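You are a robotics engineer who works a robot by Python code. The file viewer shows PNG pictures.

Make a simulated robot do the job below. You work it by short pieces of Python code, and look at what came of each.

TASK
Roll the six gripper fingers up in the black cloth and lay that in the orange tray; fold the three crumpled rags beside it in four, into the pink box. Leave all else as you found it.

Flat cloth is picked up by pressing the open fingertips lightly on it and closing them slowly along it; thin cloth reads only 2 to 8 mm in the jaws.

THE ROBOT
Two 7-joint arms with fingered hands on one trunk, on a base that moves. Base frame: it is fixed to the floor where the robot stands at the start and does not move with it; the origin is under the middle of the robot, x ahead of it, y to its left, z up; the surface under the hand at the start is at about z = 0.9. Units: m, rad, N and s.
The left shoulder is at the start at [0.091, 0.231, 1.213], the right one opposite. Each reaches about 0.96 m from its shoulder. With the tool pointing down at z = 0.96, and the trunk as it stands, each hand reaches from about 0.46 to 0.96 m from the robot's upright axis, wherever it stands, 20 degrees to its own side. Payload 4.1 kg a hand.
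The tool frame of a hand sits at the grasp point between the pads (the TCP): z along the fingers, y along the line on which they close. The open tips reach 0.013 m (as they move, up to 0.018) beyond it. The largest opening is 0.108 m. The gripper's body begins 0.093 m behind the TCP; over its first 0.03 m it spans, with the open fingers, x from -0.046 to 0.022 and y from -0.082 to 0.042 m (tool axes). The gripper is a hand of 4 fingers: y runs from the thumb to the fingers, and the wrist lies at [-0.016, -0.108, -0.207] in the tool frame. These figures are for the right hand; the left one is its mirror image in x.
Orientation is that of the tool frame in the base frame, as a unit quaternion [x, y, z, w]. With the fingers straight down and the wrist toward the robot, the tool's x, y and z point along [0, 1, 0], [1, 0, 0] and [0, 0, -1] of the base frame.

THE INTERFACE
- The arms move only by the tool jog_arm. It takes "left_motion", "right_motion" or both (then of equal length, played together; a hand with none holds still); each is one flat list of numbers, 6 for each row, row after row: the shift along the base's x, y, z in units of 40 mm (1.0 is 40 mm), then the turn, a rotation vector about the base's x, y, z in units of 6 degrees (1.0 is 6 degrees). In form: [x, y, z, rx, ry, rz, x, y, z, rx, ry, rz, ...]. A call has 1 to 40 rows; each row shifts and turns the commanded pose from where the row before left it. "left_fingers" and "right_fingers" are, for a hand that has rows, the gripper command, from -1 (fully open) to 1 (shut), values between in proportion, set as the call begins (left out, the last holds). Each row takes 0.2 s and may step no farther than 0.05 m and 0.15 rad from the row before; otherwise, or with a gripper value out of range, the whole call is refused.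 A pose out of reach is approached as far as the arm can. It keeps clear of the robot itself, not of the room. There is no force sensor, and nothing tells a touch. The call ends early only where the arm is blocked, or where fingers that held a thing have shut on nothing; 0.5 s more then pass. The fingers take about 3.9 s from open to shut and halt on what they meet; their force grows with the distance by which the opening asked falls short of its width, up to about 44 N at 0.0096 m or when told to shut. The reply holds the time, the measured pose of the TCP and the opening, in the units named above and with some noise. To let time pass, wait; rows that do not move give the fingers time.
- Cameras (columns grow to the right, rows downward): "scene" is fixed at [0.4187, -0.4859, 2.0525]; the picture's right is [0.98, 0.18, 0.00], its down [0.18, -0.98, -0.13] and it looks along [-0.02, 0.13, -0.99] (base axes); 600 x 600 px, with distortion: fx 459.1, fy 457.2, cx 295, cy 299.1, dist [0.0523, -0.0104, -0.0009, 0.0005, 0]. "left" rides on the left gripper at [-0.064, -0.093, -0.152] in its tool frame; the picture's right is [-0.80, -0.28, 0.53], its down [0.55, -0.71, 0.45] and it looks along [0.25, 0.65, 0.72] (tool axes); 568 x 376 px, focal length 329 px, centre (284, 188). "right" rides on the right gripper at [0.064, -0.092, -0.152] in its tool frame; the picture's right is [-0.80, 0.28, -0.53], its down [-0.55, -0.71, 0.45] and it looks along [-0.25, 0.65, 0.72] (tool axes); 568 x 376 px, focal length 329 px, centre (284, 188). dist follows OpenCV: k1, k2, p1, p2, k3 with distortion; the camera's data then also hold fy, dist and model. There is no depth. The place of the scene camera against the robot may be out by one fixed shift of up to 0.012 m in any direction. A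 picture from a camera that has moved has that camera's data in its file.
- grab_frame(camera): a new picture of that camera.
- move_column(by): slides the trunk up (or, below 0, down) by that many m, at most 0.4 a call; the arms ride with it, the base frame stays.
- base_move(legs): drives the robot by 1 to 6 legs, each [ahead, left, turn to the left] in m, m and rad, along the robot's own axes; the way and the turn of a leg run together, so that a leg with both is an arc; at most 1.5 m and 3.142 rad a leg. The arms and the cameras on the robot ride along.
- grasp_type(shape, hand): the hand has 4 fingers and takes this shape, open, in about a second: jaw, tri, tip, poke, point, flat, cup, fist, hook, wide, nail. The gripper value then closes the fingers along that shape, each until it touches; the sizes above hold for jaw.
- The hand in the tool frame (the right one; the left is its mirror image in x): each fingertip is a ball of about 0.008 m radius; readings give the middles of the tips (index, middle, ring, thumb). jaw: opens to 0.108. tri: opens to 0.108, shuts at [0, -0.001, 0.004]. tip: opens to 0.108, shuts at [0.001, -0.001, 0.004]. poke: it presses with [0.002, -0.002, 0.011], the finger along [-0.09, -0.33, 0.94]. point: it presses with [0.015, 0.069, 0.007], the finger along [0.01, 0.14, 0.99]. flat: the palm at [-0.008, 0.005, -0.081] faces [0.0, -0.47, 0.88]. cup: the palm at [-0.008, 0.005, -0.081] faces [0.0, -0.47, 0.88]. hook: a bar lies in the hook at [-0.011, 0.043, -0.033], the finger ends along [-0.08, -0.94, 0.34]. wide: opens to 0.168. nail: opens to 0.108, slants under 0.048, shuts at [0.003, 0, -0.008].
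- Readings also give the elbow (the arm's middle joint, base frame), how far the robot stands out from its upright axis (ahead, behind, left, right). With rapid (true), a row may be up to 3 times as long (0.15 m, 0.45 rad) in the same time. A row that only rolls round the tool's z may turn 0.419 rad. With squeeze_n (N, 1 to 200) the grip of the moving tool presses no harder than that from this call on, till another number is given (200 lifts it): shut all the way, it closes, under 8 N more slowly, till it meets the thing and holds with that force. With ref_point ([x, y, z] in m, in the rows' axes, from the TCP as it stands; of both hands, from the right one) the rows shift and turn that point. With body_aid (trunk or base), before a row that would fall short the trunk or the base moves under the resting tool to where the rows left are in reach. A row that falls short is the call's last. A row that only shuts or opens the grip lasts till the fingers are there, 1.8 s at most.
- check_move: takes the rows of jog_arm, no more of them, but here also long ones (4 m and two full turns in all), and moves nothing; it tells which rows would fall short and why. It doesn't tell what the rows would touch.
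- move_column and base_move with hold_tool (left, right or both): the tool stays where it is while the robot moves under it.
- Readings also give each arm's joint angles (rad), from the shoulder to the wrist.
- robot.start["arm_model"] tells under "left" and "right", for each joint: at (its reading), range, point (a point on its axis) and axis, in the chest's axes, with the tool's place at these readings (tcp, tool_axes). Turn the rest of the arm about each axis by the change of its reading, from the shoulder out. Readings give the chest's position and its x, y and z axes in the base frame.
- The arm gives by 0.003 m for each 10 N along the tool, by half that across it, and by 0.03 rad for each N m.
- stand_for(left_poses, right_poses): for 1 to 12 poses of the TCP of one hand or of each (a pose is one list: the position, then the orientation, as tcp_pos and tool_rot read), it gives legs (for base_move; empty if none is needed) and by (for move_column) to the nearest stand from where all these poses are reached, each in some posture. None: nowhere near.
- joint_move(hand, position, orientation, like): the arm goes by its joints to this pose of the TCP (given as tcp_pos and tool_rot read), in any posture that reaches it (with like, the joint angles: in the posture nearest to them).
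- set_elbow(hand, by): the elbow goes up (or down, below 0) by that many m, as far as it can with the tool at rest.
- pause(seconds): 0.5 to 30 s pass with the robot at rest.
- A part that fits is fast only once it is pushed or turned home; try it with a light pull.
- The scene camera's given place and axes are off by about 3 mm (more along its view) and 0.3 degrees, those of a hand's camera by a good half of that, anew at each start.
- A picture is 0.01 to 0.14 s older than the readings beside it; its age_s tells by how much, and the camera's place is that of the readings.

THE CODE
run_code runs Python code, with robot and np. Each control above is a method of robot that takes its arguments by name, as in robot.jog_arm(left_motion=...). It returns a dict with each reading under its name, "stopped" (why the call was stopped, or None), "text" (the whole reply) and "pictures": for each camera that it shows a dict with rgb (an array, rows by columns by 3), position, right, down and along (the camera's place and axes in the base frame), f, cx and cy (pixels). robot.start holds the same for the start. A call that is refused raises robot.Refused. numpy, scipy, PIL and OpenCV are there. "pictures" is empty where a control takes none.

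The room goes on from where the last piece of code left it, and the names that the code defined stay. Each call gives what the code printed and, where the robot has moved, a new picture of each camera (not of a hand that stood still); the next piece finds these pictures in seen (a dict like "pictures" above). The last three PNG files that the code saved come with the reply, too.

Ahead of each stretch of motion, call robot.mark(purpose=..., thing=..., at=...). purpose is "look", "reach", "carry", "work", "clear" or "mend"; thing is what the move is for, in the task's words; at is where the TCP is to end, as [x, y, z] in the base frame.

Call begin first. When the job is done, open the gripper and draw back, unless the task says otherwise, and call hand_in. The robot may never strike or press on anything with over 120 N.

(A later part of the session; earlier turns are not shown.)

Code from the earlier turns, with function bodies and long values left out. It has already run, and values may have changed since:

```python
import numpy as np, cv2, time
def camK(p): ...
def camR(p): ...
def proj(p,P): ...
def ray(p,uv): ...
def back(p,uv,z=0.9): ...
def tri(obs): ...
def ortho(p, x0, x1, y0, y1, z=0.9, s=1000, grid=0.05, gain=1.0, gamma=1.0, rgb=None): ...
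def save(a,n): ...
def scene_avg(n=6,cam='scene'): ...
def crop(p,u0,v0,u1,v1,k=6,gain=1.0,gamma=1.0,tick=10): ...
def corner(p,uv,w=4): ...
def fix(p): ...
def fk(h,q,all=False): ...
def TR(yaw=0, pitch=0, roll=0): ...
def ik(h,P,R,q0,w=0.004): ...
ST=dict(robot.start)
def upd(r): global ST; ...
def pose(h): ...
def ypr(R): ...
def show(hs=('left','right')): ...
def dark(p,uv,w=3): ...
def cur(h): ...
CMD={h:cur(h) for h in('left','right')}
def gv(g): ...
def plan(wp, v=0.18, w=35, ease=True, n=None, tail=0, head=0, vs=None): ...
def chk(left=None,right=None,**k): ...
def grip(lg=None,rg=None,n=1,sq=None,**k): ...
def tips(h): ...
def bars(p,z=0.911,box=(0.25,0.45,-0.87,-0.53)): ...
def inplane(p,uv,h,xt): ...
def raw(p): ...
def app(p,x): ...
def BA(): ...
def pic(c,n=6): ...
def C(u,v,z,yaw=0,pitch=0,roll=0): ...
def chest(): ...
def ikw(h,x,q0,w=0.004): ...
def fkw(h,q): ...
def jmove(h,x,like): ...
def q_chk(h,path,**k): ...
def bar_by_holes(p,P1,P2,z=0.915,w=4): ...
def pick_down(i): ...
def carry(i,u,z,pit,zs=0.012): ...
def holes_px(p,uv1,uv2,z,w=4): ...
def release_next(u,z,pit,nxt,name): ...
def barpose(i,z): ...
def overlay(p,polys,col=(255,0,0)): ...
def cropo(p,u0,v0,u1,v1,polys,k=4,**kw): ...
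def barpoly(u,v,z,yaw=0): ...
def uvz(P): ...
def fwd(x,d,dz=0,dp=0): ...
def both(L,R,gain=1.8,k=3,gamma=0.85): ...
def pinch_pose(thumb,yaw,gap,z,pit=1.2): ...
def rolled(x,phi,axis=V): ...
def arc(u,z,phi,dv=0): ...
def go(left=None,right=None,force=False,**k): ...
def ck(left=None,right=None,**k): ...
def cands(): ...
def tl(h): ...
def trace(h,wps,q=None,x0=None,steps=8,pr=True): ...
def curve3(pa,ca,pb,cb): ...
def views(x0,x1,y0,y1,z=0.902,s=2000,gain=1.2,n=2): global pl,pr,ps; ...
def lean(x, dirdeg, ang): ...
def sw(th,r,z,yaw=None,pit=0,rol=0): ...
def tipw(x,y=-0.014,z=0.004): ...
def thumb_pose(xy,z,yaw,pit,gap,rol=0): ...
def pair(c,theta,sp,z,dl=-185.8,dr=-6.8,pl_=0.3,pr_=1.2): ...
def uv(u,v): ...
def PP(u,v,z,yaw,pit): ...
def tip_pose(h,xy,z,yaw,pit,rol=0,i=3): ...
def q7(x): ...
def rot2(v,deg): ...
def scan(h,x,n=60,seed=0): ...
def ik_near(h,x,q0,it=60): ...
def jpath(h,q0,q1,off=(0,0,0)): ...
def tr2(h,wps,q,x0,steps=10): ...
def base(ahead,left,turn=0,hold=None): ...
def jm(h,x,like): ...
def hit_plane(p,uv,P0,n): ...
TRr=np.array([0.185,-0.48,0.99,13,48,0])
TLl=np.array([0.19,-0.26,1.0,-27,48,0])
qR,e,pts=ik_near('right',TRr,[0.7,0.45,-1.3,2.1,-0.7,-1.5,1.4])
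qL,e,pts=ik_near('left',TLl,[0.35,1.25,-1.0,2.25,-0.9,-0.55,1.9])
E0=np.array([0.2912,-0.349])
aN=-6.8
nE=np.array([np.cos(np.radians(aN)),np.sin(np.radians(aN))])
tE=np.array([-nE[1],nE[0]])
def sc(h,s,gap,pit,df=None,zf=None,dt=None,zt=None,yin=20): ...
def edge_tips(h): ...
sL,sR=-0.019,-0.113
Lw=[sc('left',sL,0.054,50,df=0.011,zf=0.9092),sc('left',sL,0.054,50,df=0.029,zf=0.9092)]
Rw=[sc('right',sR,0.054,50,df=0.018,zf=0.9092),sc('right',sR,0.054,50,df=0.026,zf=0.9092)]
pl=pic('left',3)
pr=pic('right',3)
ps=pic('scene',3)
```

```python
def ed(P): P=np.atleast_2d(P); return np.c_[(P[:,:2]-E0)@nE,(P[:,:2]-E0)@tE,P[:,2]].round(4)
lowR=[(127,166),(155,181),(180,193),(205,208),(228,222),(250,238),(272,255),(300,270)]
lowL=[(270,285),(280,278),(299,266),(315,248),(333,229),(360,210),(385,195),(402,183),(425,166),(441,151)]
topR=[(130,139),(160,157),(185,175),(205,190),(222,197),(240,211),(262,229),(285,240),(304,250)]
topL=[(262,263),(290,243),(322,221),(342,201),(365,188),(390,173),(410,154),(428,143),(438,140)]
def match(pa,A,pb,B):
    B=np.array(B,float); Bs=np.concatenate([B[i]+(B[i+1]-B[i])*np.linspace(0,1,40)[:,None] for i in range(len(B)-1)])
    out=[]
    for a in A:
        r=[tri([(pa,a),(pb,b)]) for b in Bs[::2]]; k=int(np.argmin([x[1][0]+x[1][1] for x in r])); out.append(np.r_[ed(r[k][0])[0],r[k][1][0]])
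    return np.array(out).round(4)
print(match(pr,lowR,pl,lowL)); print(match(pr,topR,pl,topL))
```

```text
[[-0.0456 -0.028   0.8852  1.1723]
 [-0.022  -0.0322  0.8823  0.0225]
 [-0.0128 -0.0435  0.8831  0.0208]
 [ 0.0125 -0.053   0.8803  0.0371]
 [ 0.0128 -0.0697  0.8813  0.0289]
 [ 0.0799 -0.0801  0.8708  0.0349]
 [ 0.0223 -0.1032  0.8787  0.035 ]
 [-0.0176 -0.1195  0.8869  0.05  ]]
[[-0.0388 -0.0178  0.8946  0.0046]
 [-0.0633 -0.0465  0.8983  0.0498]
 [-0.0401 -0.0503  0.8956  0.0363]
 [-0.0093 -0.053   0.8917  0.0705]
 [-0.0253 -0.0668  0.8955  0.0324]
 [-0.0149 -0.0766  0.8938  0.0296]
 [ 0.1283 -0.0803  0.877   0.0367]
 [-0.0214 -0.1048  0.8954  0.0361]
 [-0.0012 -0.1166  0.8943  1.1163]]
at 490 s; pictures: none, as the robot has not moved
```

```python
t3=np.r_[tE,0]; n3=np.r_[nE,0]
for s in (0.002,-0.002,-0.006):
    P0_=np.r_[E0+tE*s,0.9]; print(s,'top',ed(hit_plane(pr,(130,139),P0_,t3)),'low',ed(hit_plane(pr,(127,166),P0_,t3)),'low2',ed(hit_plane(pr,(135,146),P0_,t3)),'edge',ed(hit_plane(pr,(146,132),P0_,t3)))
for s in (-0.126,-0.130,-0.134):
    P0_=np.r_[E0+tE*s,0.9]; print(s,'end',ed(hit_plane(pl,(444,144),P0_,t3)),'tableedge',ed(hit_plane(pl,(425,137),P0_,t3)))
for d in (-0.006,-0.01,-0.014):
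    print(d,[ed(hit_plane(pr,u,np.r_[E0+nE*d,0.9],n3))[0].tolist() for u in lowR[::2]])
print('table top edge',ed(hit_plane(pr,(108,105),np.r_[E0,0.9],n3)),ed(hit_plane(pr,(145,131),np.r_[E0,0.9],n3)),'bottom',ed(hit_plane(pr,(200,246),np.r_[E0,0.9],n3)))
```

```text
0.002 top [[-0.0052  0.002   0.8908]] low [[0.0092 0.002  0.8744]] low2 [[0.0035 0.002  0.888 ]] edge [[0.0046 0.002  0.8987]]
-0.002 top [[-0.012  -0.002   0.8916]] low [[ 0.0019 -0.002   0.8757]] low2 [[-0.0036 -0.002   0.8889]] edge [[-0.0025 -0.002   0.8992]]
-0.006 top [[-0.0188 -0.006   0.8923]] low [[-0.0054 -0.006   0.8771]] low2 [[-0.0107 -0.006   0.8898]] edge [[-0.0097 -0.006   0.8997]]
-0.126 end [[-0.0194 -0.126   0.8898]] tableedge [[-0.008  -0.126   0.8975]]
-0.13 end [[-0.0128 -0.13    0.8889]] tableedge [[-0.001  -0.13    0.8969]]
-0.134 end [[-0.0062 -0.134   0.888 ]] tableedge [[ 0.0061 -0.134   0.8963]]
-0.006 [[-0.006, -0.0063, 0.8772], [-0.006, -0.0411, 0.882], [-0.006, -0.0731, 0.8841], [-0.006, -0.1034, 0.8831]]
-0.01 [[-0.01, -0.0085, 0.878], [-0.01, -0.0425, 0.8826], [-0.01, -0.0738, 0.8847], [-0.01, -0.1035, 0.8838]]
-0.014 [[-0.014, -0.0107, 0.8787], [-0.014, -0.0439, 0.8833], [-0.014, -0.0745, 0.8853], [-0.014, -0.1035, 0.8844]]
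table top edge [[0.     0.0289 0.8994]] [[-0.      0.0003  0.8992]] bottom [[-0.     -0.0664  0.8628]]
at 490 s; pictures: none, as the robot has not moved
```

```python
def scz(h,s,gap,zf,dt=-0.0088,pit=50): return sc(h,s,gap,pit,dt=dt,zf=zf)
Lw=[scz('left',sL,0.046,0.915),scz('left',sL,0.031,0.916),scz('left',sL,0.020,0.9105)]
Rw=[scz('right',sR,0.046,0.915),scz('right',sR,0.031,0.916),scz('right',sR,0.020,0.9105)]
robot.mark(purpose="reach",thing="both corners of the half-folded green rag's end",at=Lw[-1][:3].tolist())
go(left=Lw,right=Rw,lg=0.020,rg=0.020,n=7,ease=False); print(edge_tips('left'),edge_tips('right'))
pl=pic('left',3); pr=pic('right',3); ps=pic('scene',3)
save(crop(pr,70,100,350,350,4,gain=1.8),'a.png'); save(crop(pl,220,120,500,360,4,gain=1.6),'b.png')
```

```text
left [0.2881, -0.3714, 0.8994, -26.7214, 50.0623, -0.1539] err [-0.3 -0.5  0.1  0.1  0.1 -0.2] gap 0.0227 t 491.5
  right [0.2779, -0.4574, 0.8998, 13.0458, 49.8011, -0.1499] err [-0.1  0.7  0.5 -0.2 -0.2 -0.1] gap 0.0192 t 491.5
[[0.0094, -0.0359, 0.9095], [0.0152, -0.0188, 0.9106], [-0.0075, -0.0203, 0.8879]] [[0.0079, -0.0961, 0.9094], [0.0145, -0.1136, 0.9093], [-0.0063, -0.1105, 0.8913]]
at 492 s; pictures: scene, right, left, a.png, b.png
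```

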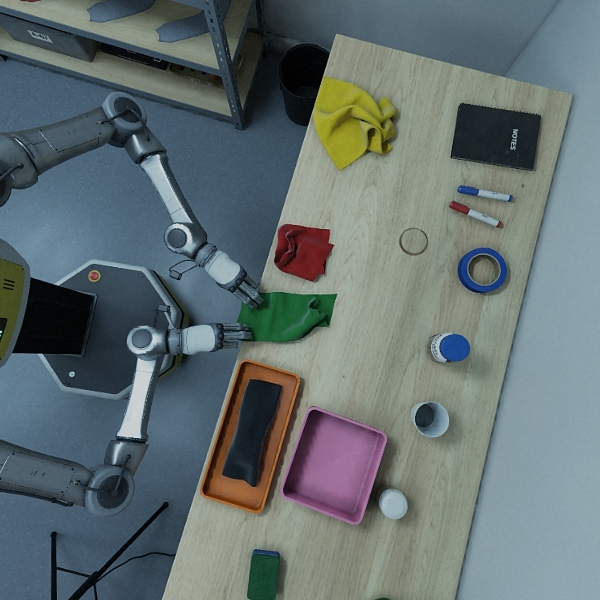

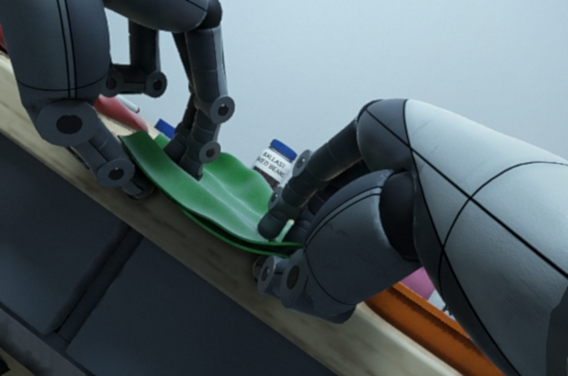

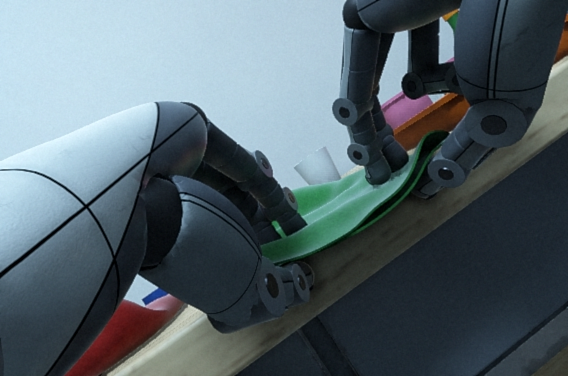

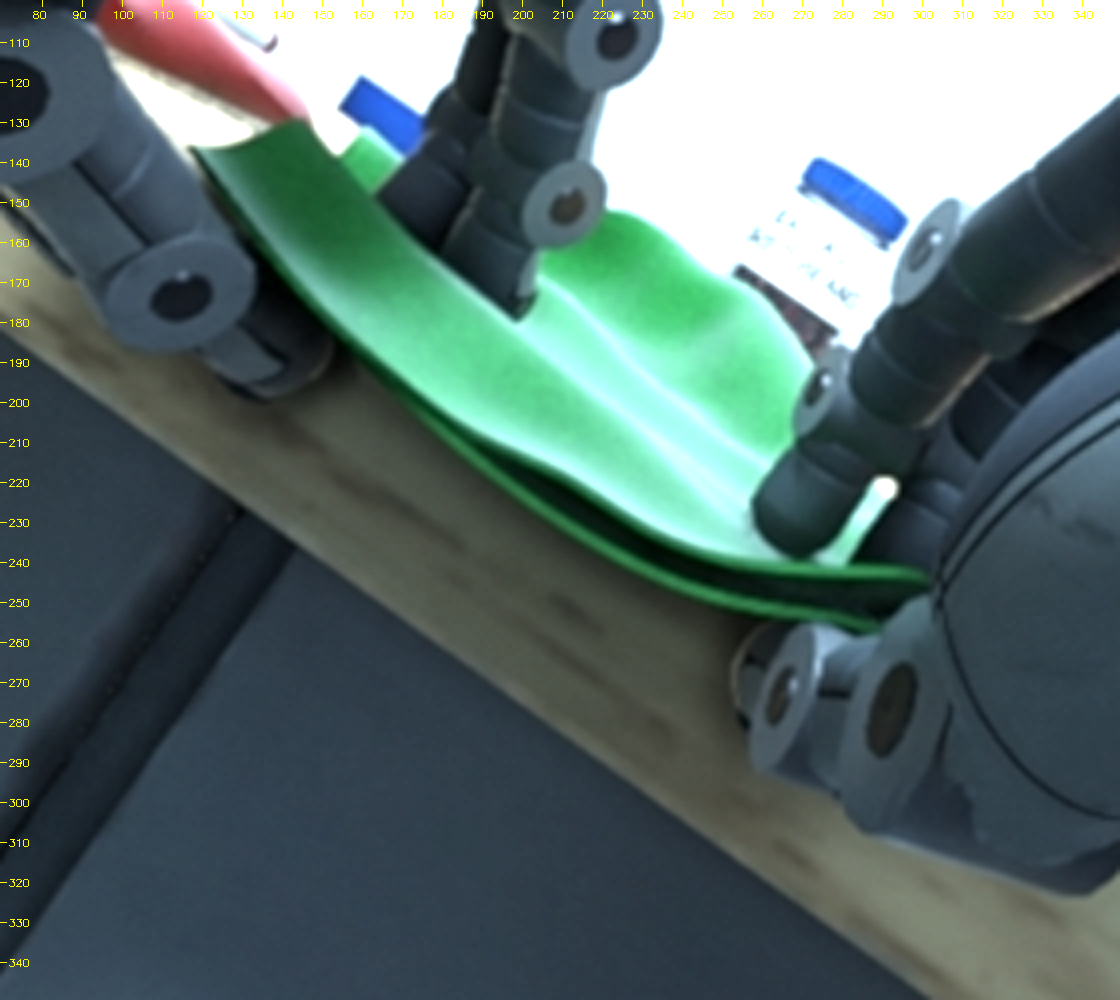

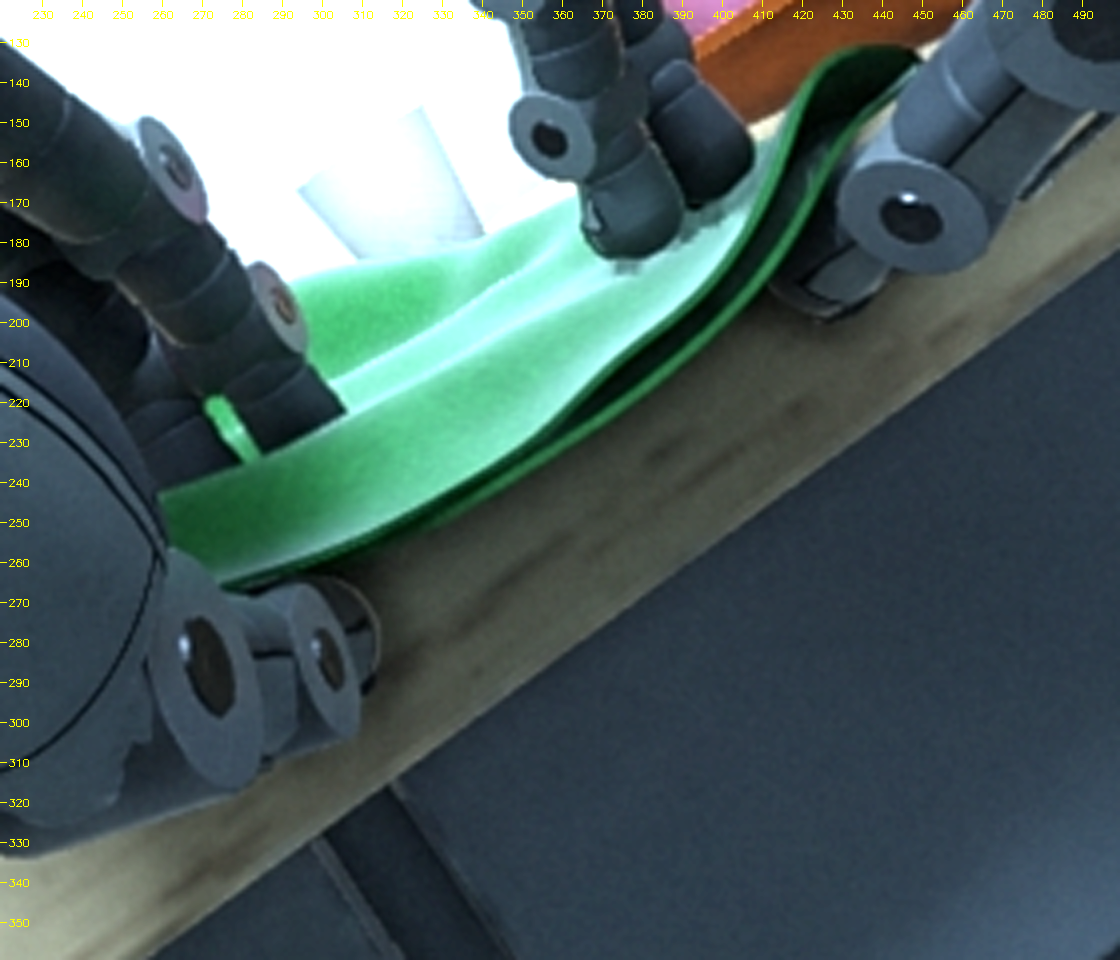

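```python
Lc=scz('left',sL,0.0,0.9115,dt=-0.0105); Rc=scz('right',sR,0.0,0.9115,dt=-0.011)
go(left=[Lc],right=[Rc],lg=0,rg=0,sq=15,n=4,ease=False,tail=2); print(edge_tips('left'),edge_tips('right')); print(tl('left'),tl('right'))
pl=pic('left',3); pr=pic('right',3)
save(crop(pr,70,100,350,350,4,gain=1.8),'a.png'); save(crop(pl,220,120,500,360,4,gain=1.6),'b.png')
```

```text
left [0.2806, -0.3688, 0.9082, -26.7214, 50.0623, -0.1539] err [-0.3 -1.   0.3  0.1  0.1 -0.2] gap 0.0081 t 493.6
  right [0.2697, -0.4592, 0.9085, 13.0458, 49.8011, -0.1499] err [ 0.2  0.1  0.6 -0.2 -0.2 -0.1] gap 0.0073 t 493.6
[[-0.0024, -0.0321, 0.9132], [0.0031, -0.0137, 0.913], [-0.0126, -0.0207, 0.9021]] [[-0.0031, -0.1011, 0.9142], [0.0024, -0.1181, 0.9127], [-0.0115, -0.1112, 0.9024]]
[[-0.0085, 0.0098, 0.0039], [0.0106, 0.0089, 0.0032], [0.0267, -0.0038, -0.0714], [-0.0013, -0.0074, 0.0007]] [[0.0085, 0.0099, 0.0029], [-0.0094, 0.0084, 0.0034], [-0.0274, -0.0034, -0.0705], [0.0018, -0.0064, 0.0018]]
at 494 s; pictures: scene, right, left, a.png, b.png
```

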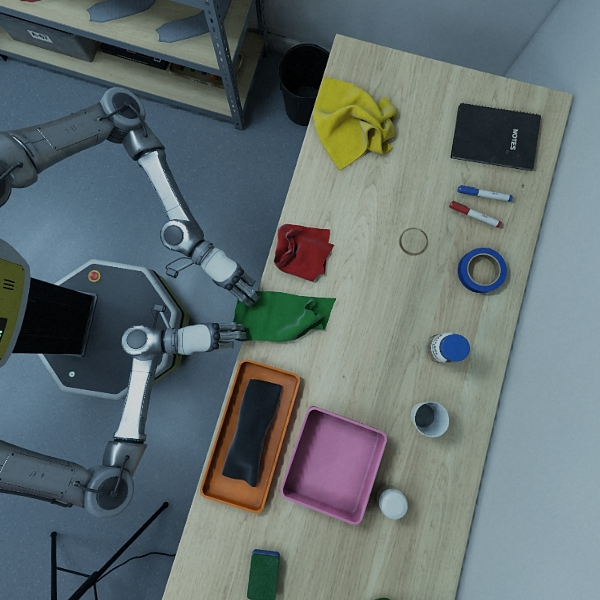

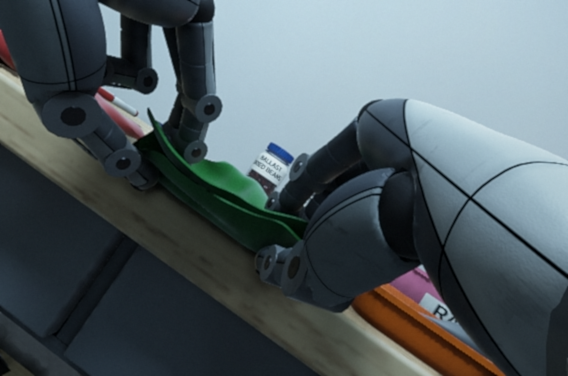

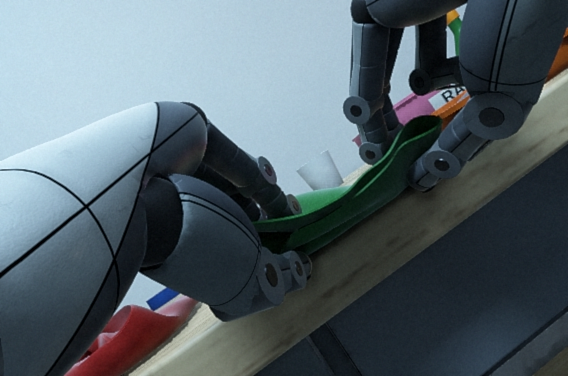

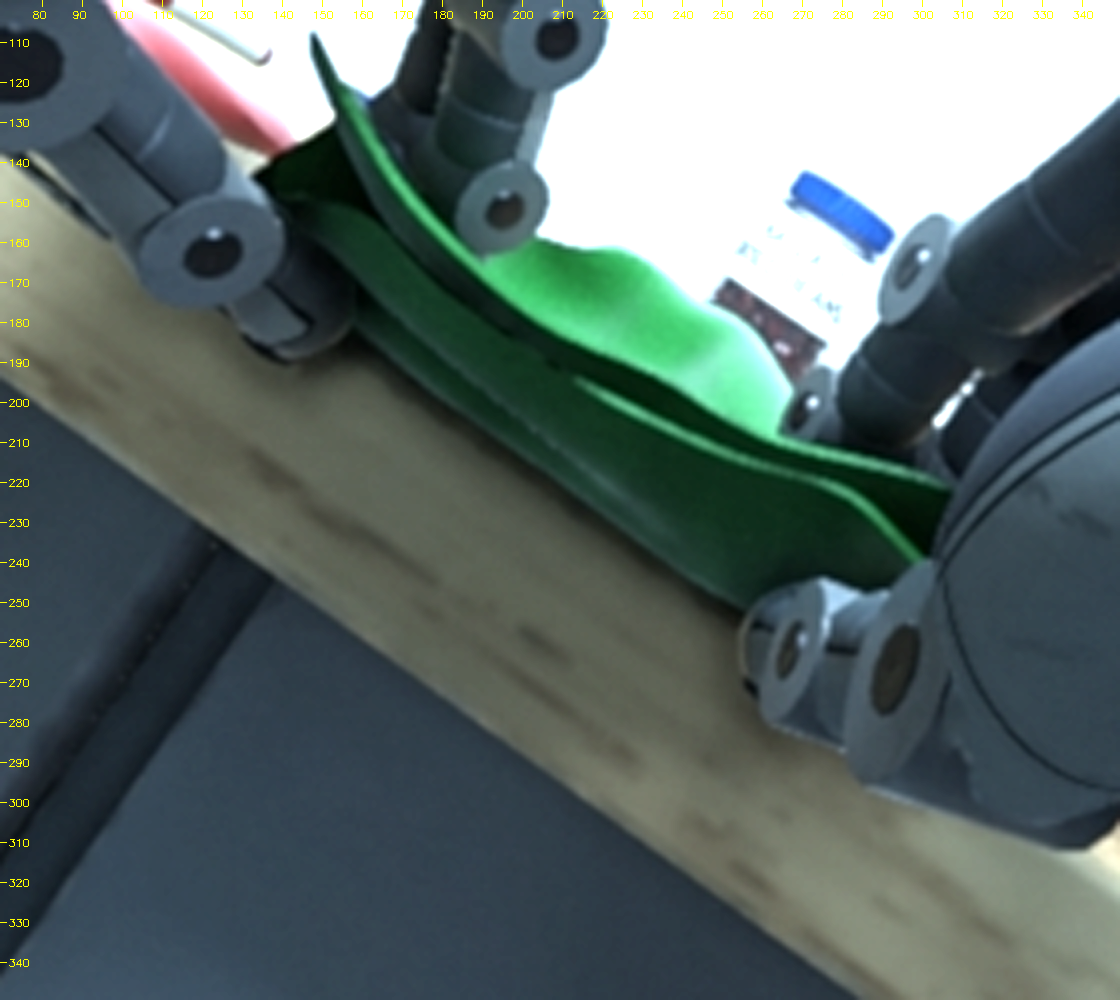

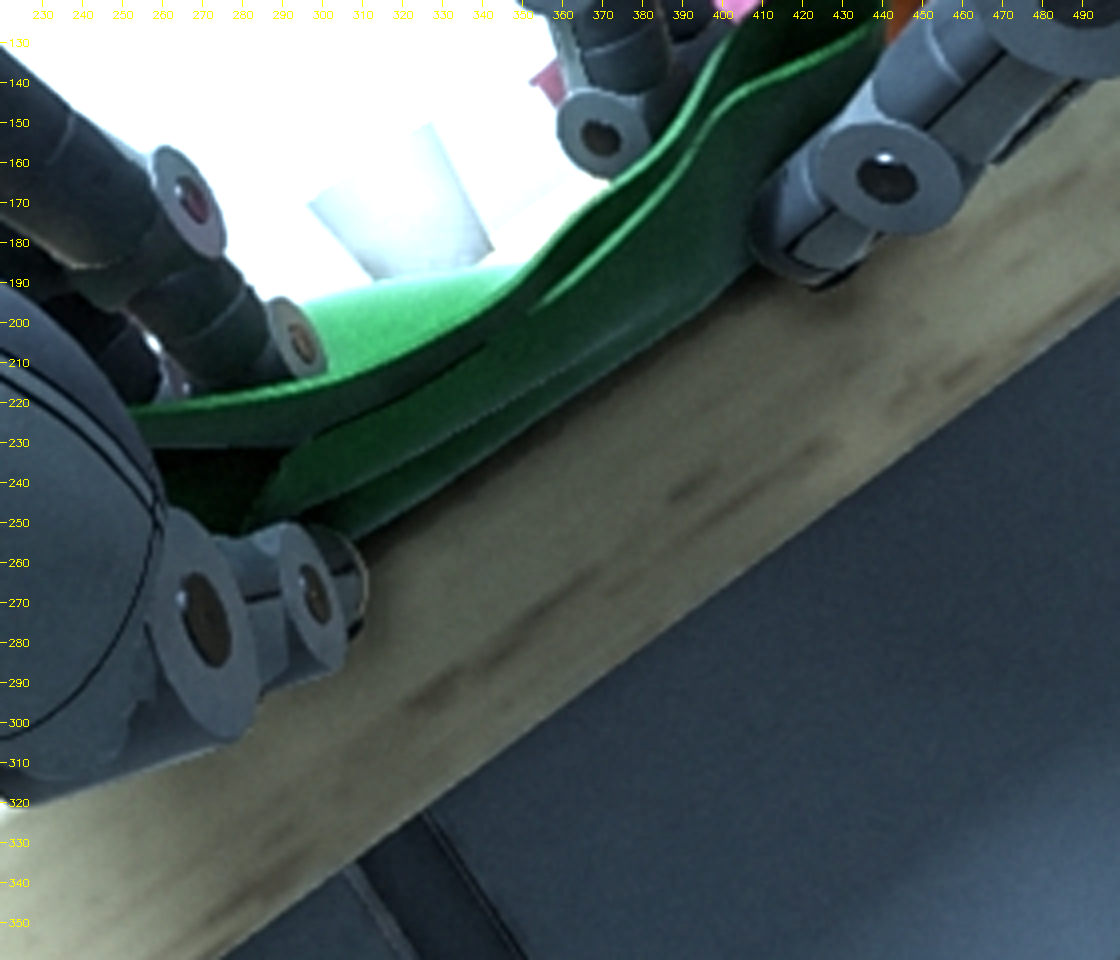

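```python
for nm,a,b in (('dist',(268,262),(441,163)),('prox',(291,267),(491,117))):
    X,e=tri([(pr,a),(pl,b)]); c=cur('right'); print(nm,(TR(*c[3:]).T@(X-c[:3])).round(4),np.round(e,1))
SP=float(np.linalg.norm(CMD['left'][:2]-CMD['right'][:2])); print(SP)
def duo(c,z,pit,a=-6.8,yin=20,ln=0,sp=None):
    sp=sp or SP; t=np.array([-np.sin(np.radians(a)),np.cos(np.radians(a))]); c=np.array(c[:2])
    l=np.r_[c+t*sp/2,z,a-yin,pit,0]; r=np.r_[c-t*sp/2,z,a+yin,pit,0]
    if ln: l=lean(l,a+90,ln); r=lean(r,a-90,ln)
    return l,r
W=[duo((0.282,-0.415),0.935,47),duo((0.34,-0.421),1.04,33,ln=2),duo((0.41,-0.43),1.18,16,ln=5)]
print(W[-1]); print(ck(left=[w[0] for w in W],right=[w[1] for w in W],v=0.09,w=20))
robot.mark(purpose="carry",thing="half-folded green rag",at=W[-1][0][:3].tolist())
go(left=[w[0] for w in W],right=[w[1] for w in W],vs=[0.05,0.09,0.10],w=20); show()
```

```text
dist [ 0.0108 -0.0188 -0.018 ] [0.7 0.7]
prox [ 0.0149 -0.0349 -0.0524] [1.  0.9]
0.09216063220466288
(array([  0.4155,  -0.3842,   1.18  , -25.3718,  17.6525,  -4.9305]), array([ 0.4045, -0.4758,  1.18  , 11.7718, 17.6525,  4.9305]))
(18, 'every row is in reach')
  left [0.4156, -0.3851, 1.1801, -25.3868, 17.5643, -5.0113] err [ 0.1 -0.9  0.1 -0.  -0.1 -0.1] gap 0.0 t 498.1
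  right [0.4051, -0.4747, 1.1797, 11.7204, 17.6183, 5.0217] err [ 0.6  1.1 -0.3 -0.1 -0.   0.1] gap 0.0008 t 498.1
left [0.4156, -0.3851, 1.1801] [-25.4  17.6  -5. ] gap 0.0 q [1.813, 1.112, -1.644, 1.826, 1.21, -0.585, 0.991] elb [0.023, -0.051, 1.358]
right [0.4051, -0.4747, 1.1797] [11.7 17.6  5. ] gap 0.0008 q [1.466, 0.632, -1.018, 1.765, 0.75, -1.379, 1.237] elb [0.132, -0.84, 1.22]
t 498.1 stopped None base [-0.3406, -0.5169, 0.025] chest [-0.3313, -0.5139, 1.1927]
at 498 s; pictures: scene, right, left
```

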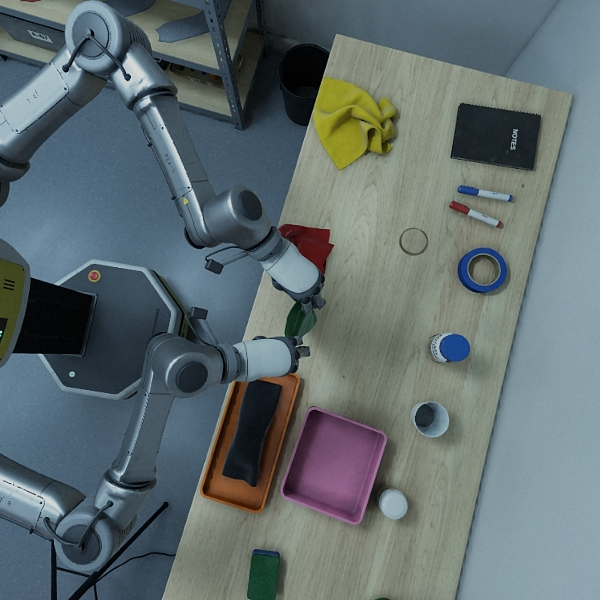

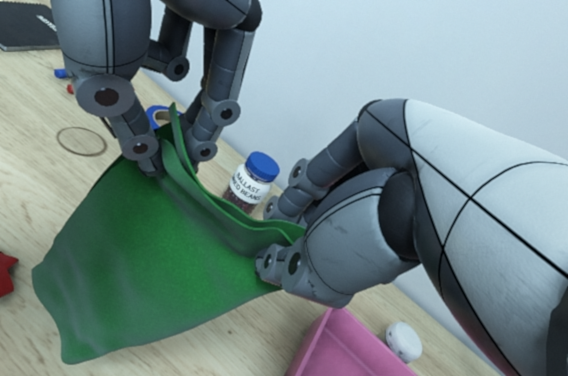

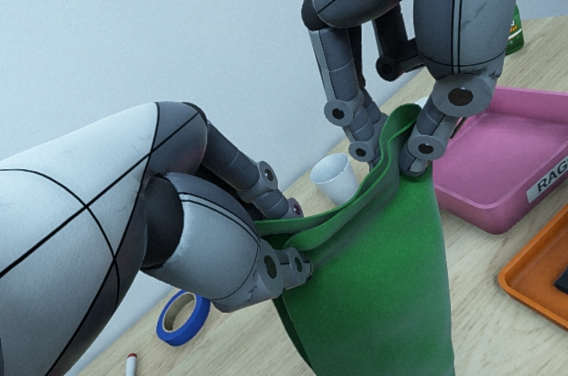

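```python
pl=pic('left',3); pr=pic('right',3); ps=pic('scene',4)
save(crop(pr,10,90,330,376,3,gain=1.6),'a.png'); save(crop(ps,260,270,340,370,9,gain=1.6),'b.png'); save(ortho(ps,0.40,0.72,-0.88,-0.56,z=0.962,s=2400,grid=0.02,gain=1.2),'c.png')
for dx in (-0.02,0,0.02):
    P0_=np.array([0.412+dx,-0.43,1]); print(dx,[hit_plane(pr,u,P0_,n3).round(3).tolist() for u in ((32,272),(65,362),(85,360))])
```

```text
-0.02 [[0.404, -0.331, 1.006], [0.397, -0.392, 0.927], [0.395, -0.408, 0.959]]
0 [[0.426, -0.313, 0.96], [0.418, -0.382, 0.869], [0.415, -0.401, 0.907]]
0.02 [[0.448, -0.294, 0.914], [0.439, -0.373, 0.812], [0.436, -0.394, 0.854]]
at 499 s; pictures: a.png, b.png, c.png
```

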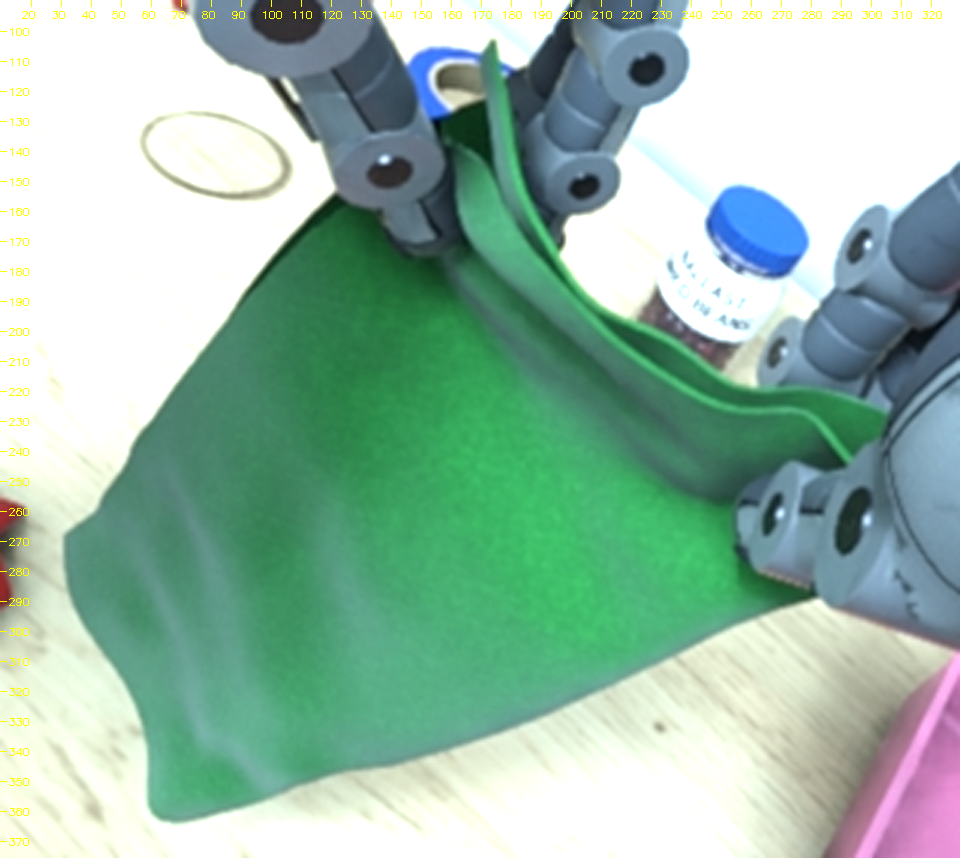

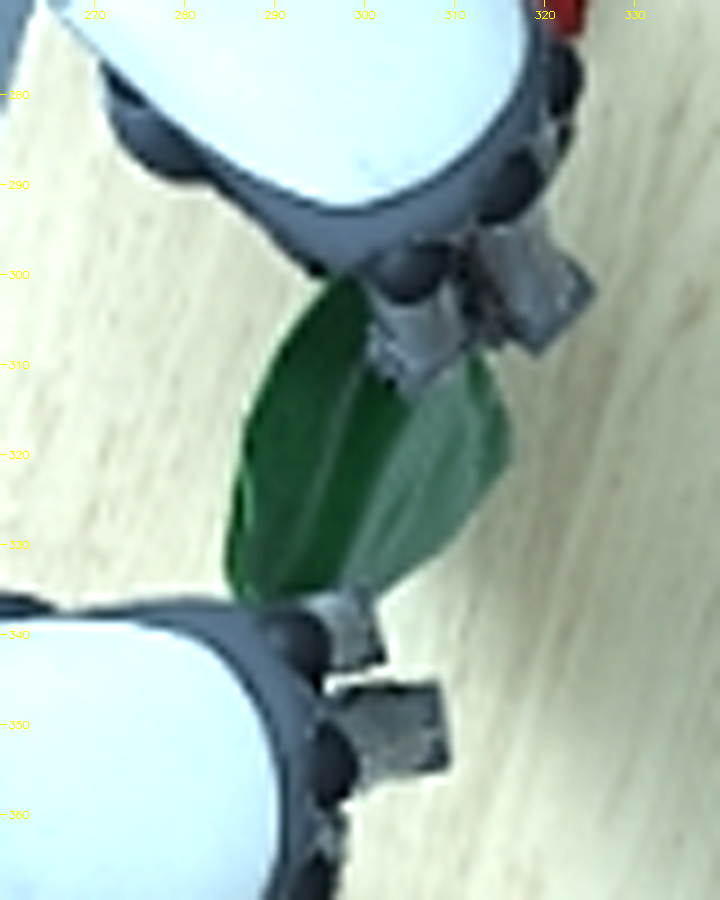

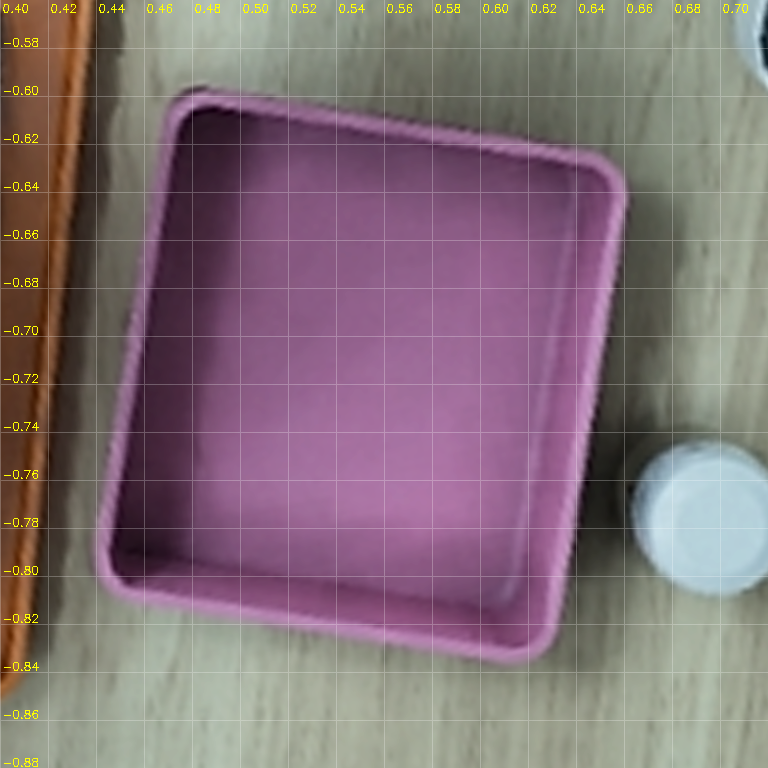

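```python
save(crop(pl,240,90,500,376,3,gain=1.6),'a.png')
print(curve3(pl,[(434,190),(440,230),(447,270),(451,310),(454,350),(454,374)],pr,[(280,290),(245,303),(210,322),(175,336),(145,344),(115,349),(85,359),(66,363)]).round(3))
print(curve3(pl,[(278,310),(286,335),(296,358),(306,375)],pr,[(120,157),(100,178),(88,194),(68,220),(52,240),(42,260),(32,272)]).round(3))
print(curve3(pl,[(284,305),(294,330),(306,352),(318,375)],pr,[(120,157),(100,178),(88,194),(68,220),(52,240),(42,260),(32,272)]).round(3))
print(pl['position'],pr['position'])
```

```text
[[ 0.404 -0.483  1.139  0.183]
 [ 0.404 -0.474  1.107  0.144]
 [ 0.4   -0.462  1.076  0.115]
 [ 0.395 -0.447  1.046  0.232]
 [ 0.386 -0.427  1.025  0.099]
 [ 0.387 -0.417  0.997  0.173]]
[[ 0.42  -0.358  1.151  0.881]
 [ 0.424 -0.35   1.128  0.076]
 [ 0.427 -0.342  1.102  0.181]
 [ 0.426 -0.338  1.082  0.068]]
[[ 0.412 -0.364  1.159  0.608]
 [ 0.412 -0.357  1.139  0.044]
 [ 0.411 -0.352  1.118  0.182]
 [ 0.412 -0.346  1.092  0.095]]
[ 0.27   -0.3729  1.3012] [ 0.2595 -0.4531  1.3017]
at 499 s; pictures: a.png
```

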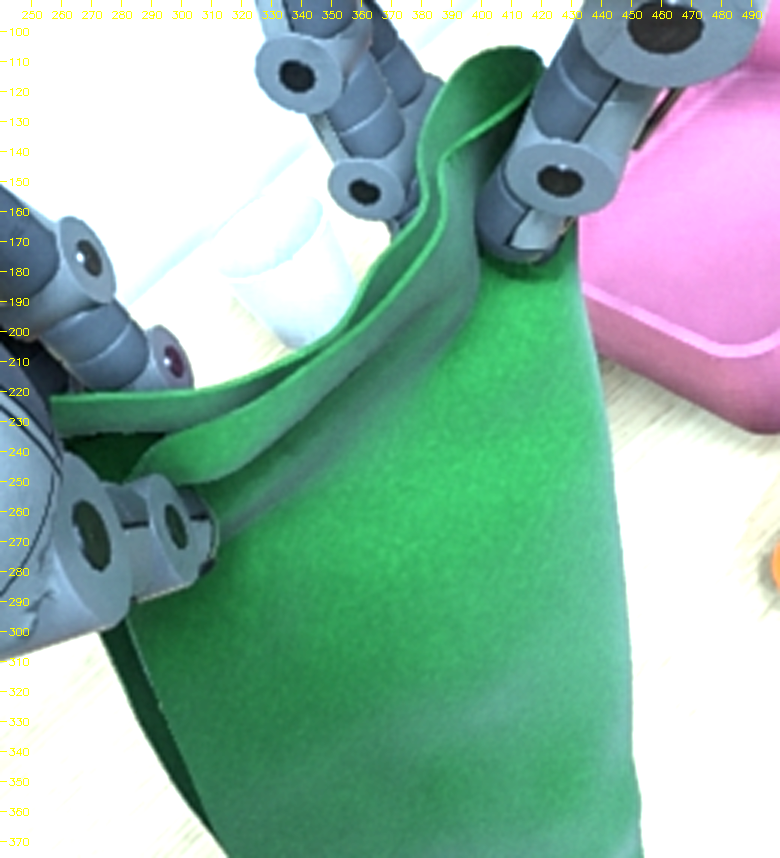

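```python
cl,cr=cur('left'),cur('right'); C0=(cl[:3]+cr[:3])/2
farR=[(173,103),(178,130),(185,160),(198,182),(212,197),(235,208),(255,219),(280,221),(303,227)]
farL=[(258,222),(300,220),(330,210),(355,197),(372,170),(381,140),(388,115),(405,105)]
nearR=[(158,137),(170,145),(182,172),(200,192),(225,213),(250,226),(275,227),(292,242)]
nearL=[(283,243),(297,233),(325,218),(355,200),(378,178),(387,142),(400,128),(418,117)]
for nm,A,B in (('far',farR,farL),('near',nearR,nearL)):
    X=curve3(pr,A,pl,B); print(nm); print(np.c_[(X[:,:3]-C0)@n3,(X[:,:3]-C0)@t3,X[:,2]-C0[2],X[:,3]].round(3))
for dx in (-0.015,-0.005,0.005): 
    P=hit_plane(pr,(173,103),C0+n3*dx,n3)-C0; Q=hit_plane(pl,(408,105),C0+n3*dx,n3)-C0; print(dx,'left corner',round(P@t3,3),round(P[2],3),'fold top',round(Q@t3,3),round(Q[2],3))
```

```text
far
[[-0.011  0.045  0.036  0.347]
 [-0.014  0.035  0.028  0.034]
 [-0.058  0.003  0.051  0.023]
 [-0.03   0.005  0.025  0.016]
 [-0.017 -0.     0.013  1.203]
 [-0.011 -0.012  0.013  0.015]
 [ 0.142 -0.006 -0.104  0.041]
 [-0.002 -0.035  0.019  0.098]
 [ 0.005 -0.046  0.02   0.042]]
near
[[-0.036  0.03   0.034  0.048]
 [-0.07   0.003  0.062  0.009]
 [-0.043  0.008  0.034  0.226]
 [-0.026  0.003  0.019  3.211]
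 [ 0.003 -0.006 -0.006  2.253]
 [ 0.105 -0.01  -0.086  0.043]
 [-0.004 -0.035  0.015  0.102]
 [ 0.021 -0.048 -0.004  0.057]]
-0.015 left corner 0.043 0.039 fold top -0.049 0.033
-0.005 left corner 0.049 0.033 fold top -0.056 0.027
0.005 left corner 0.055 0.027 fold top -0.063 0.02
at 499 s; pictures: none, as the robot has not moved
```

```python
CB=np.array([0.551,-0.716]); aB=-8.8; bu=np.array([np.cos(np.radians(aB)),np.sin(np.radians(aB))]); bt=np.array([-bu[1],bu[0]])
def bx(u,t,z,pit,du=0,dz=0,ln=5,off=(0,0),yin=20):
    # du,dz: left minus right
    sp=np.sqrt(SP**2-du**2-dz**2); l,r=duo(CB+bu*u+bt*t+np.array(off),z,pit,a=aB,ln=ln,sp=sp,yin=yin)
    l[:2]+=bu*du/2; r[:2]-=bu*du/2; l[2]+=dz/2; r[2]-=dz/2; return l,r
mv=np.array([0.13,-0.185])
W=[bx(-0.065,0,1.215,14,dz=-0.026,off=-mv)]
W2=W+[bx(-0.06,0,1.15,12,dz=-0.026,off=-mv),bx(0.06,0,1.02,10,dz=-0.026,off=-mv),bx(-0.025,0,0.935,8,du=0.025,off=-mv)]
print(W[0],ck(left=[w[0] for w in W2],right=[w[1] for w in W2],v=0.1))
robot.mark(purpose="carry",thing="half-folded green rag to the pink box",at=bx(-0.065,0,1.215,14,dz=-0.026)[0][:3].tolist())
go(left=[W[0][0]],right=[W[0][1]],v=0.08)
hd=ST['base'][2] if 'base' in ST else 0.025
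m=rot2(mv,-np.degrees(0.025)); base(m[0],m[1])
```

```text
(array([  0.3635,  -0.4774,   1.202 , -27.5503,  15.6598,  -4.8793]), array([ 0.35  , -0.5647,  1.228 ,  9.9503, 15.6598,  4.8793])) (26, 'every row is in reach')
  left [0.363, -0.479, 1.2027, -27.4494, 15.503, -4.8666] err [-0.5 -1.6  0.7  0.1 -0.2  0. ] gap 0.0 t 500.9
  right [0.3508, -0.5651, 1.2282, 10.1015, 15.8015, 5.1637] err [ 0.8 -0.4  0.2  0.2  0.1  0.3] gap 0.0 t 500.9
left [0.4916, -0.6613, 1.2028] [-27.4  15.5  -4.9] gap 0.0 q [1.909, 1.009, -1.609, 1.923, 1.183, -0.721, 1.168] elb [0.167, -0.274, 1.382]
right [0.4789, -0.7473, 1.2282] [10.2 15.7  5.1] gap 0.0 q [1.461, 0.864, -0.892, 2.005, 0.935, -1.499, 1.239] elb [0.229, -1.103, 1.247]
t 503.2 stopped None base [-0.2077, -0.7001, 0.025] chest [-0.203, -0.6984, 1.1899]
at 503 s; pictures: scene, right, left
```

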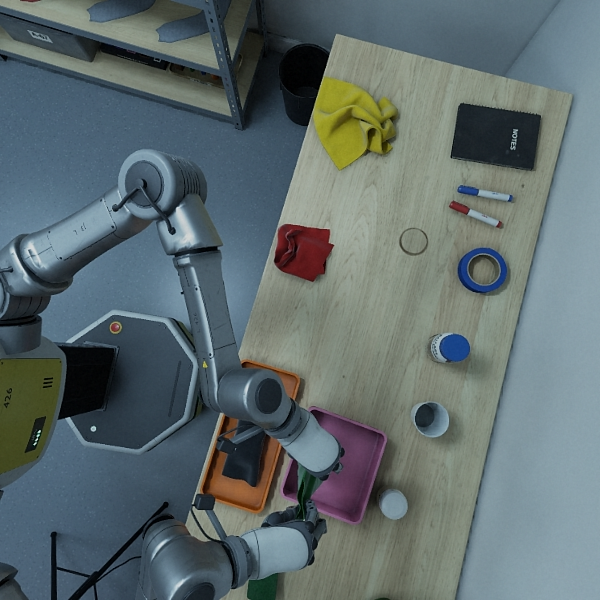

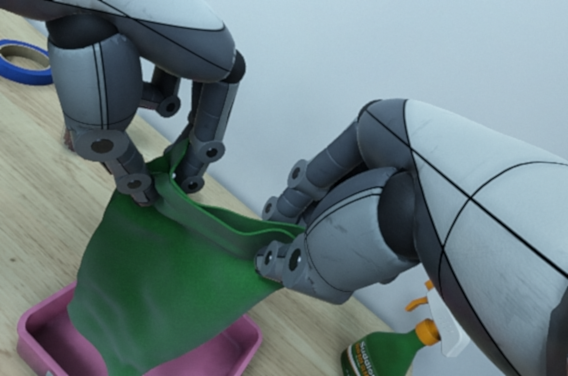

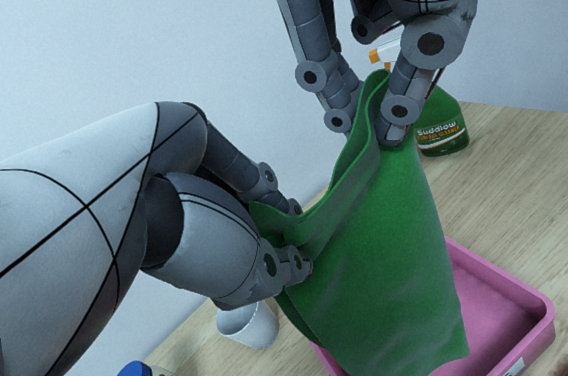

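```python
pl=pic('left',3); pr=pic('right',3); ps=pic('scene',4)
save(crop(pr,10,170,300,376,4,gain=1.7),'a.png'); save(crop(pl,260,180,568,376,4,gain=1.7),'b.png'); save(crop(ps,270,430,350,540,8,gain=1.8),'c.png')
def bc(P): P=np.atleast_2d(P); return np.c_[(P[:,:2]-CB)@bu,(P[:,:2]-CB)@bt,P[:,2]].round(4)
print(bc(cur('left')[:3]),bc(cur('right')[:3]))
```

```text
[[-0.0671  0.045   1.2028]] [[-0.0665 -0.042   1.2282]]
at 505 s; pictures: a.png, b.png, c.png
```

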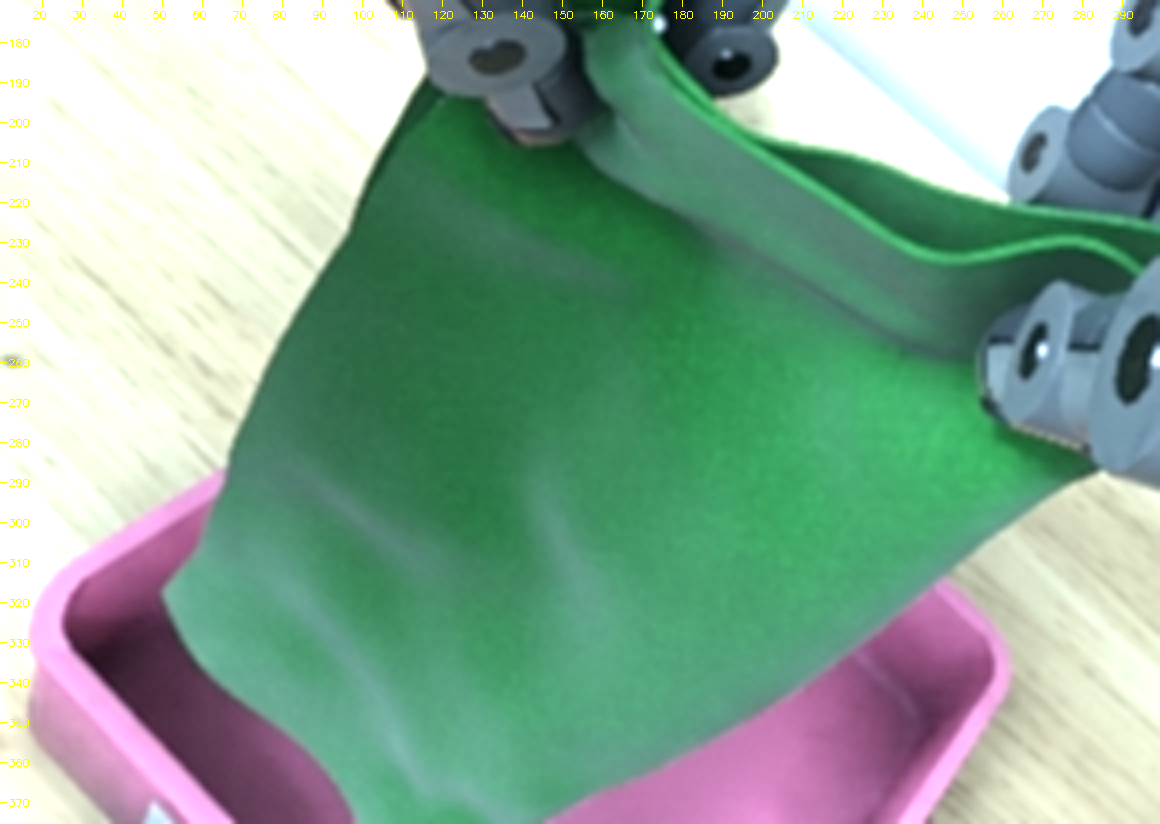

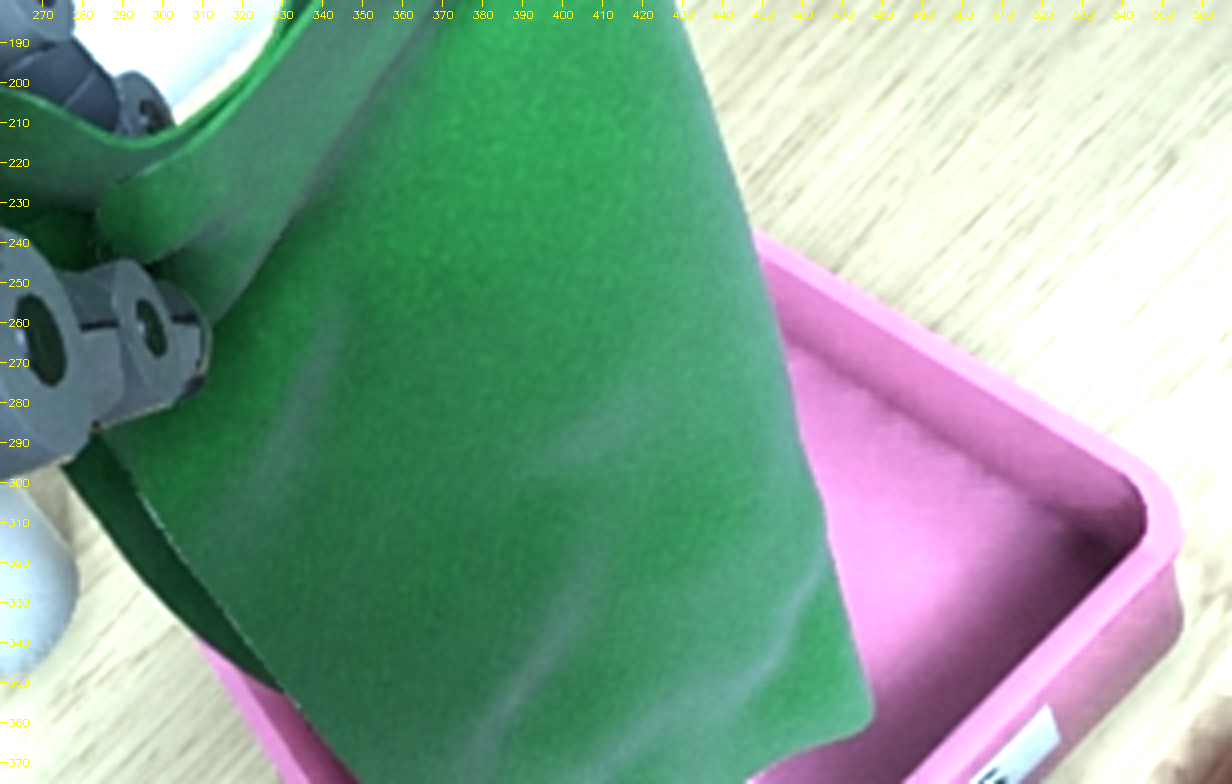

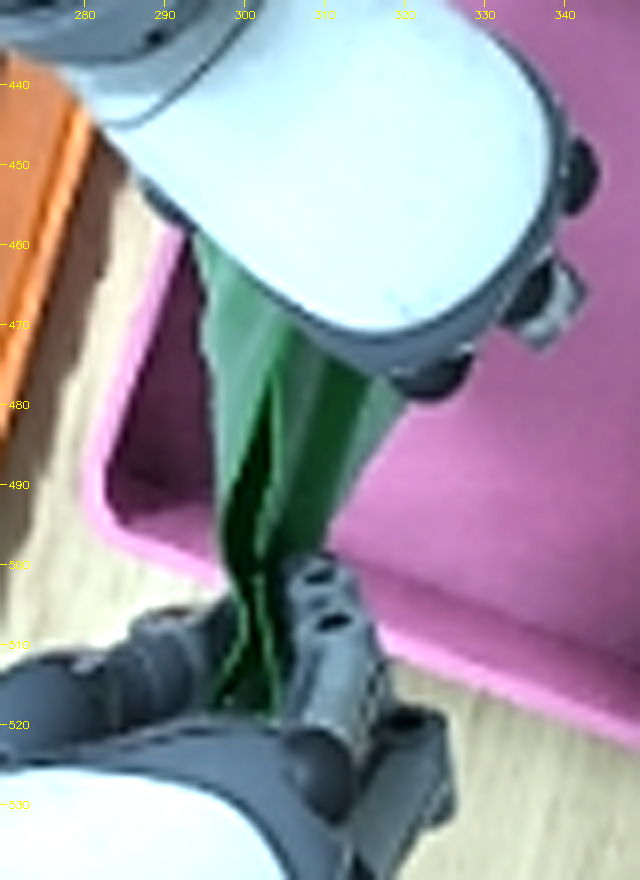

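```python
X=curve3(pl,[(437,205),(450,245),(460,290),(468,325),(477,355)],pr,[(280,290),(250,308),(220,335),(190,354),(160,368),(145,376),(110,392)]); print(np.c_[bc(X[:,:3]),X[:,3].round(2)])
X=curve3(pl,[(292,298),(305,320),(325,345),(348,374)],pr,[(120,195),(100,222),(85,247),(68,280),(62,300),(50,317)]); print(np.c_[bc(X[:,:3]),X[:,3].round(2)])
for z in (0.97,0.985,1.0): print(z,bc(back(pl,(477,357),z)),bc(back(pr,(50,317),z)),bc(back(ps,(293.5,458),z)),bc(back(ps,(320,480),z)))
```

```text
[[-0.0676 -0.051   1.1464  0.11  ]
 [-0.0716 -0.0455  1.1087  0.1   ]
 [-0.0773 -0.0344  1.0651  0.06  ]
 [-0.0831 -0.0243  1.0279  0.19  ]
 [-0.0938 -0.0142  1.0041  0.14  ]]
[[-0.0734  0.0603  1.1803  2.45  ]
 [-0.0729  0.0647  1.1589  0.07  ]
 [-0.077   0.067   1.1327  0.06  ]
 [-0.0782  0.0712  1.0913  0.07  ]]
0.97 [[-0.0827 -0.0183  0.97  ]] [[-0.075   0.0839  0.97  ]] [[-0.0921 -0.0171  0.97  ]] [[-0.0197 -0.0423  0.97  ]]
0.985 [[-0.088  -0.0159  0.985 ]] [[-0.0802  0.0791  0.985 ]] [[-0.0931 -0.0141  0.985 ]] [[-0.0217 -0.0389  0.985 ]]
1.0 [[-0.0933 -0.0136  1.    ]] [[-0.0855  0.0743  1.    ]] [[-0.0941 -0.0112  1.    ]] [[-0.0237 -0.0356  1.    ]]
at 505 s; pictures: none, as the robot has not moved
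```

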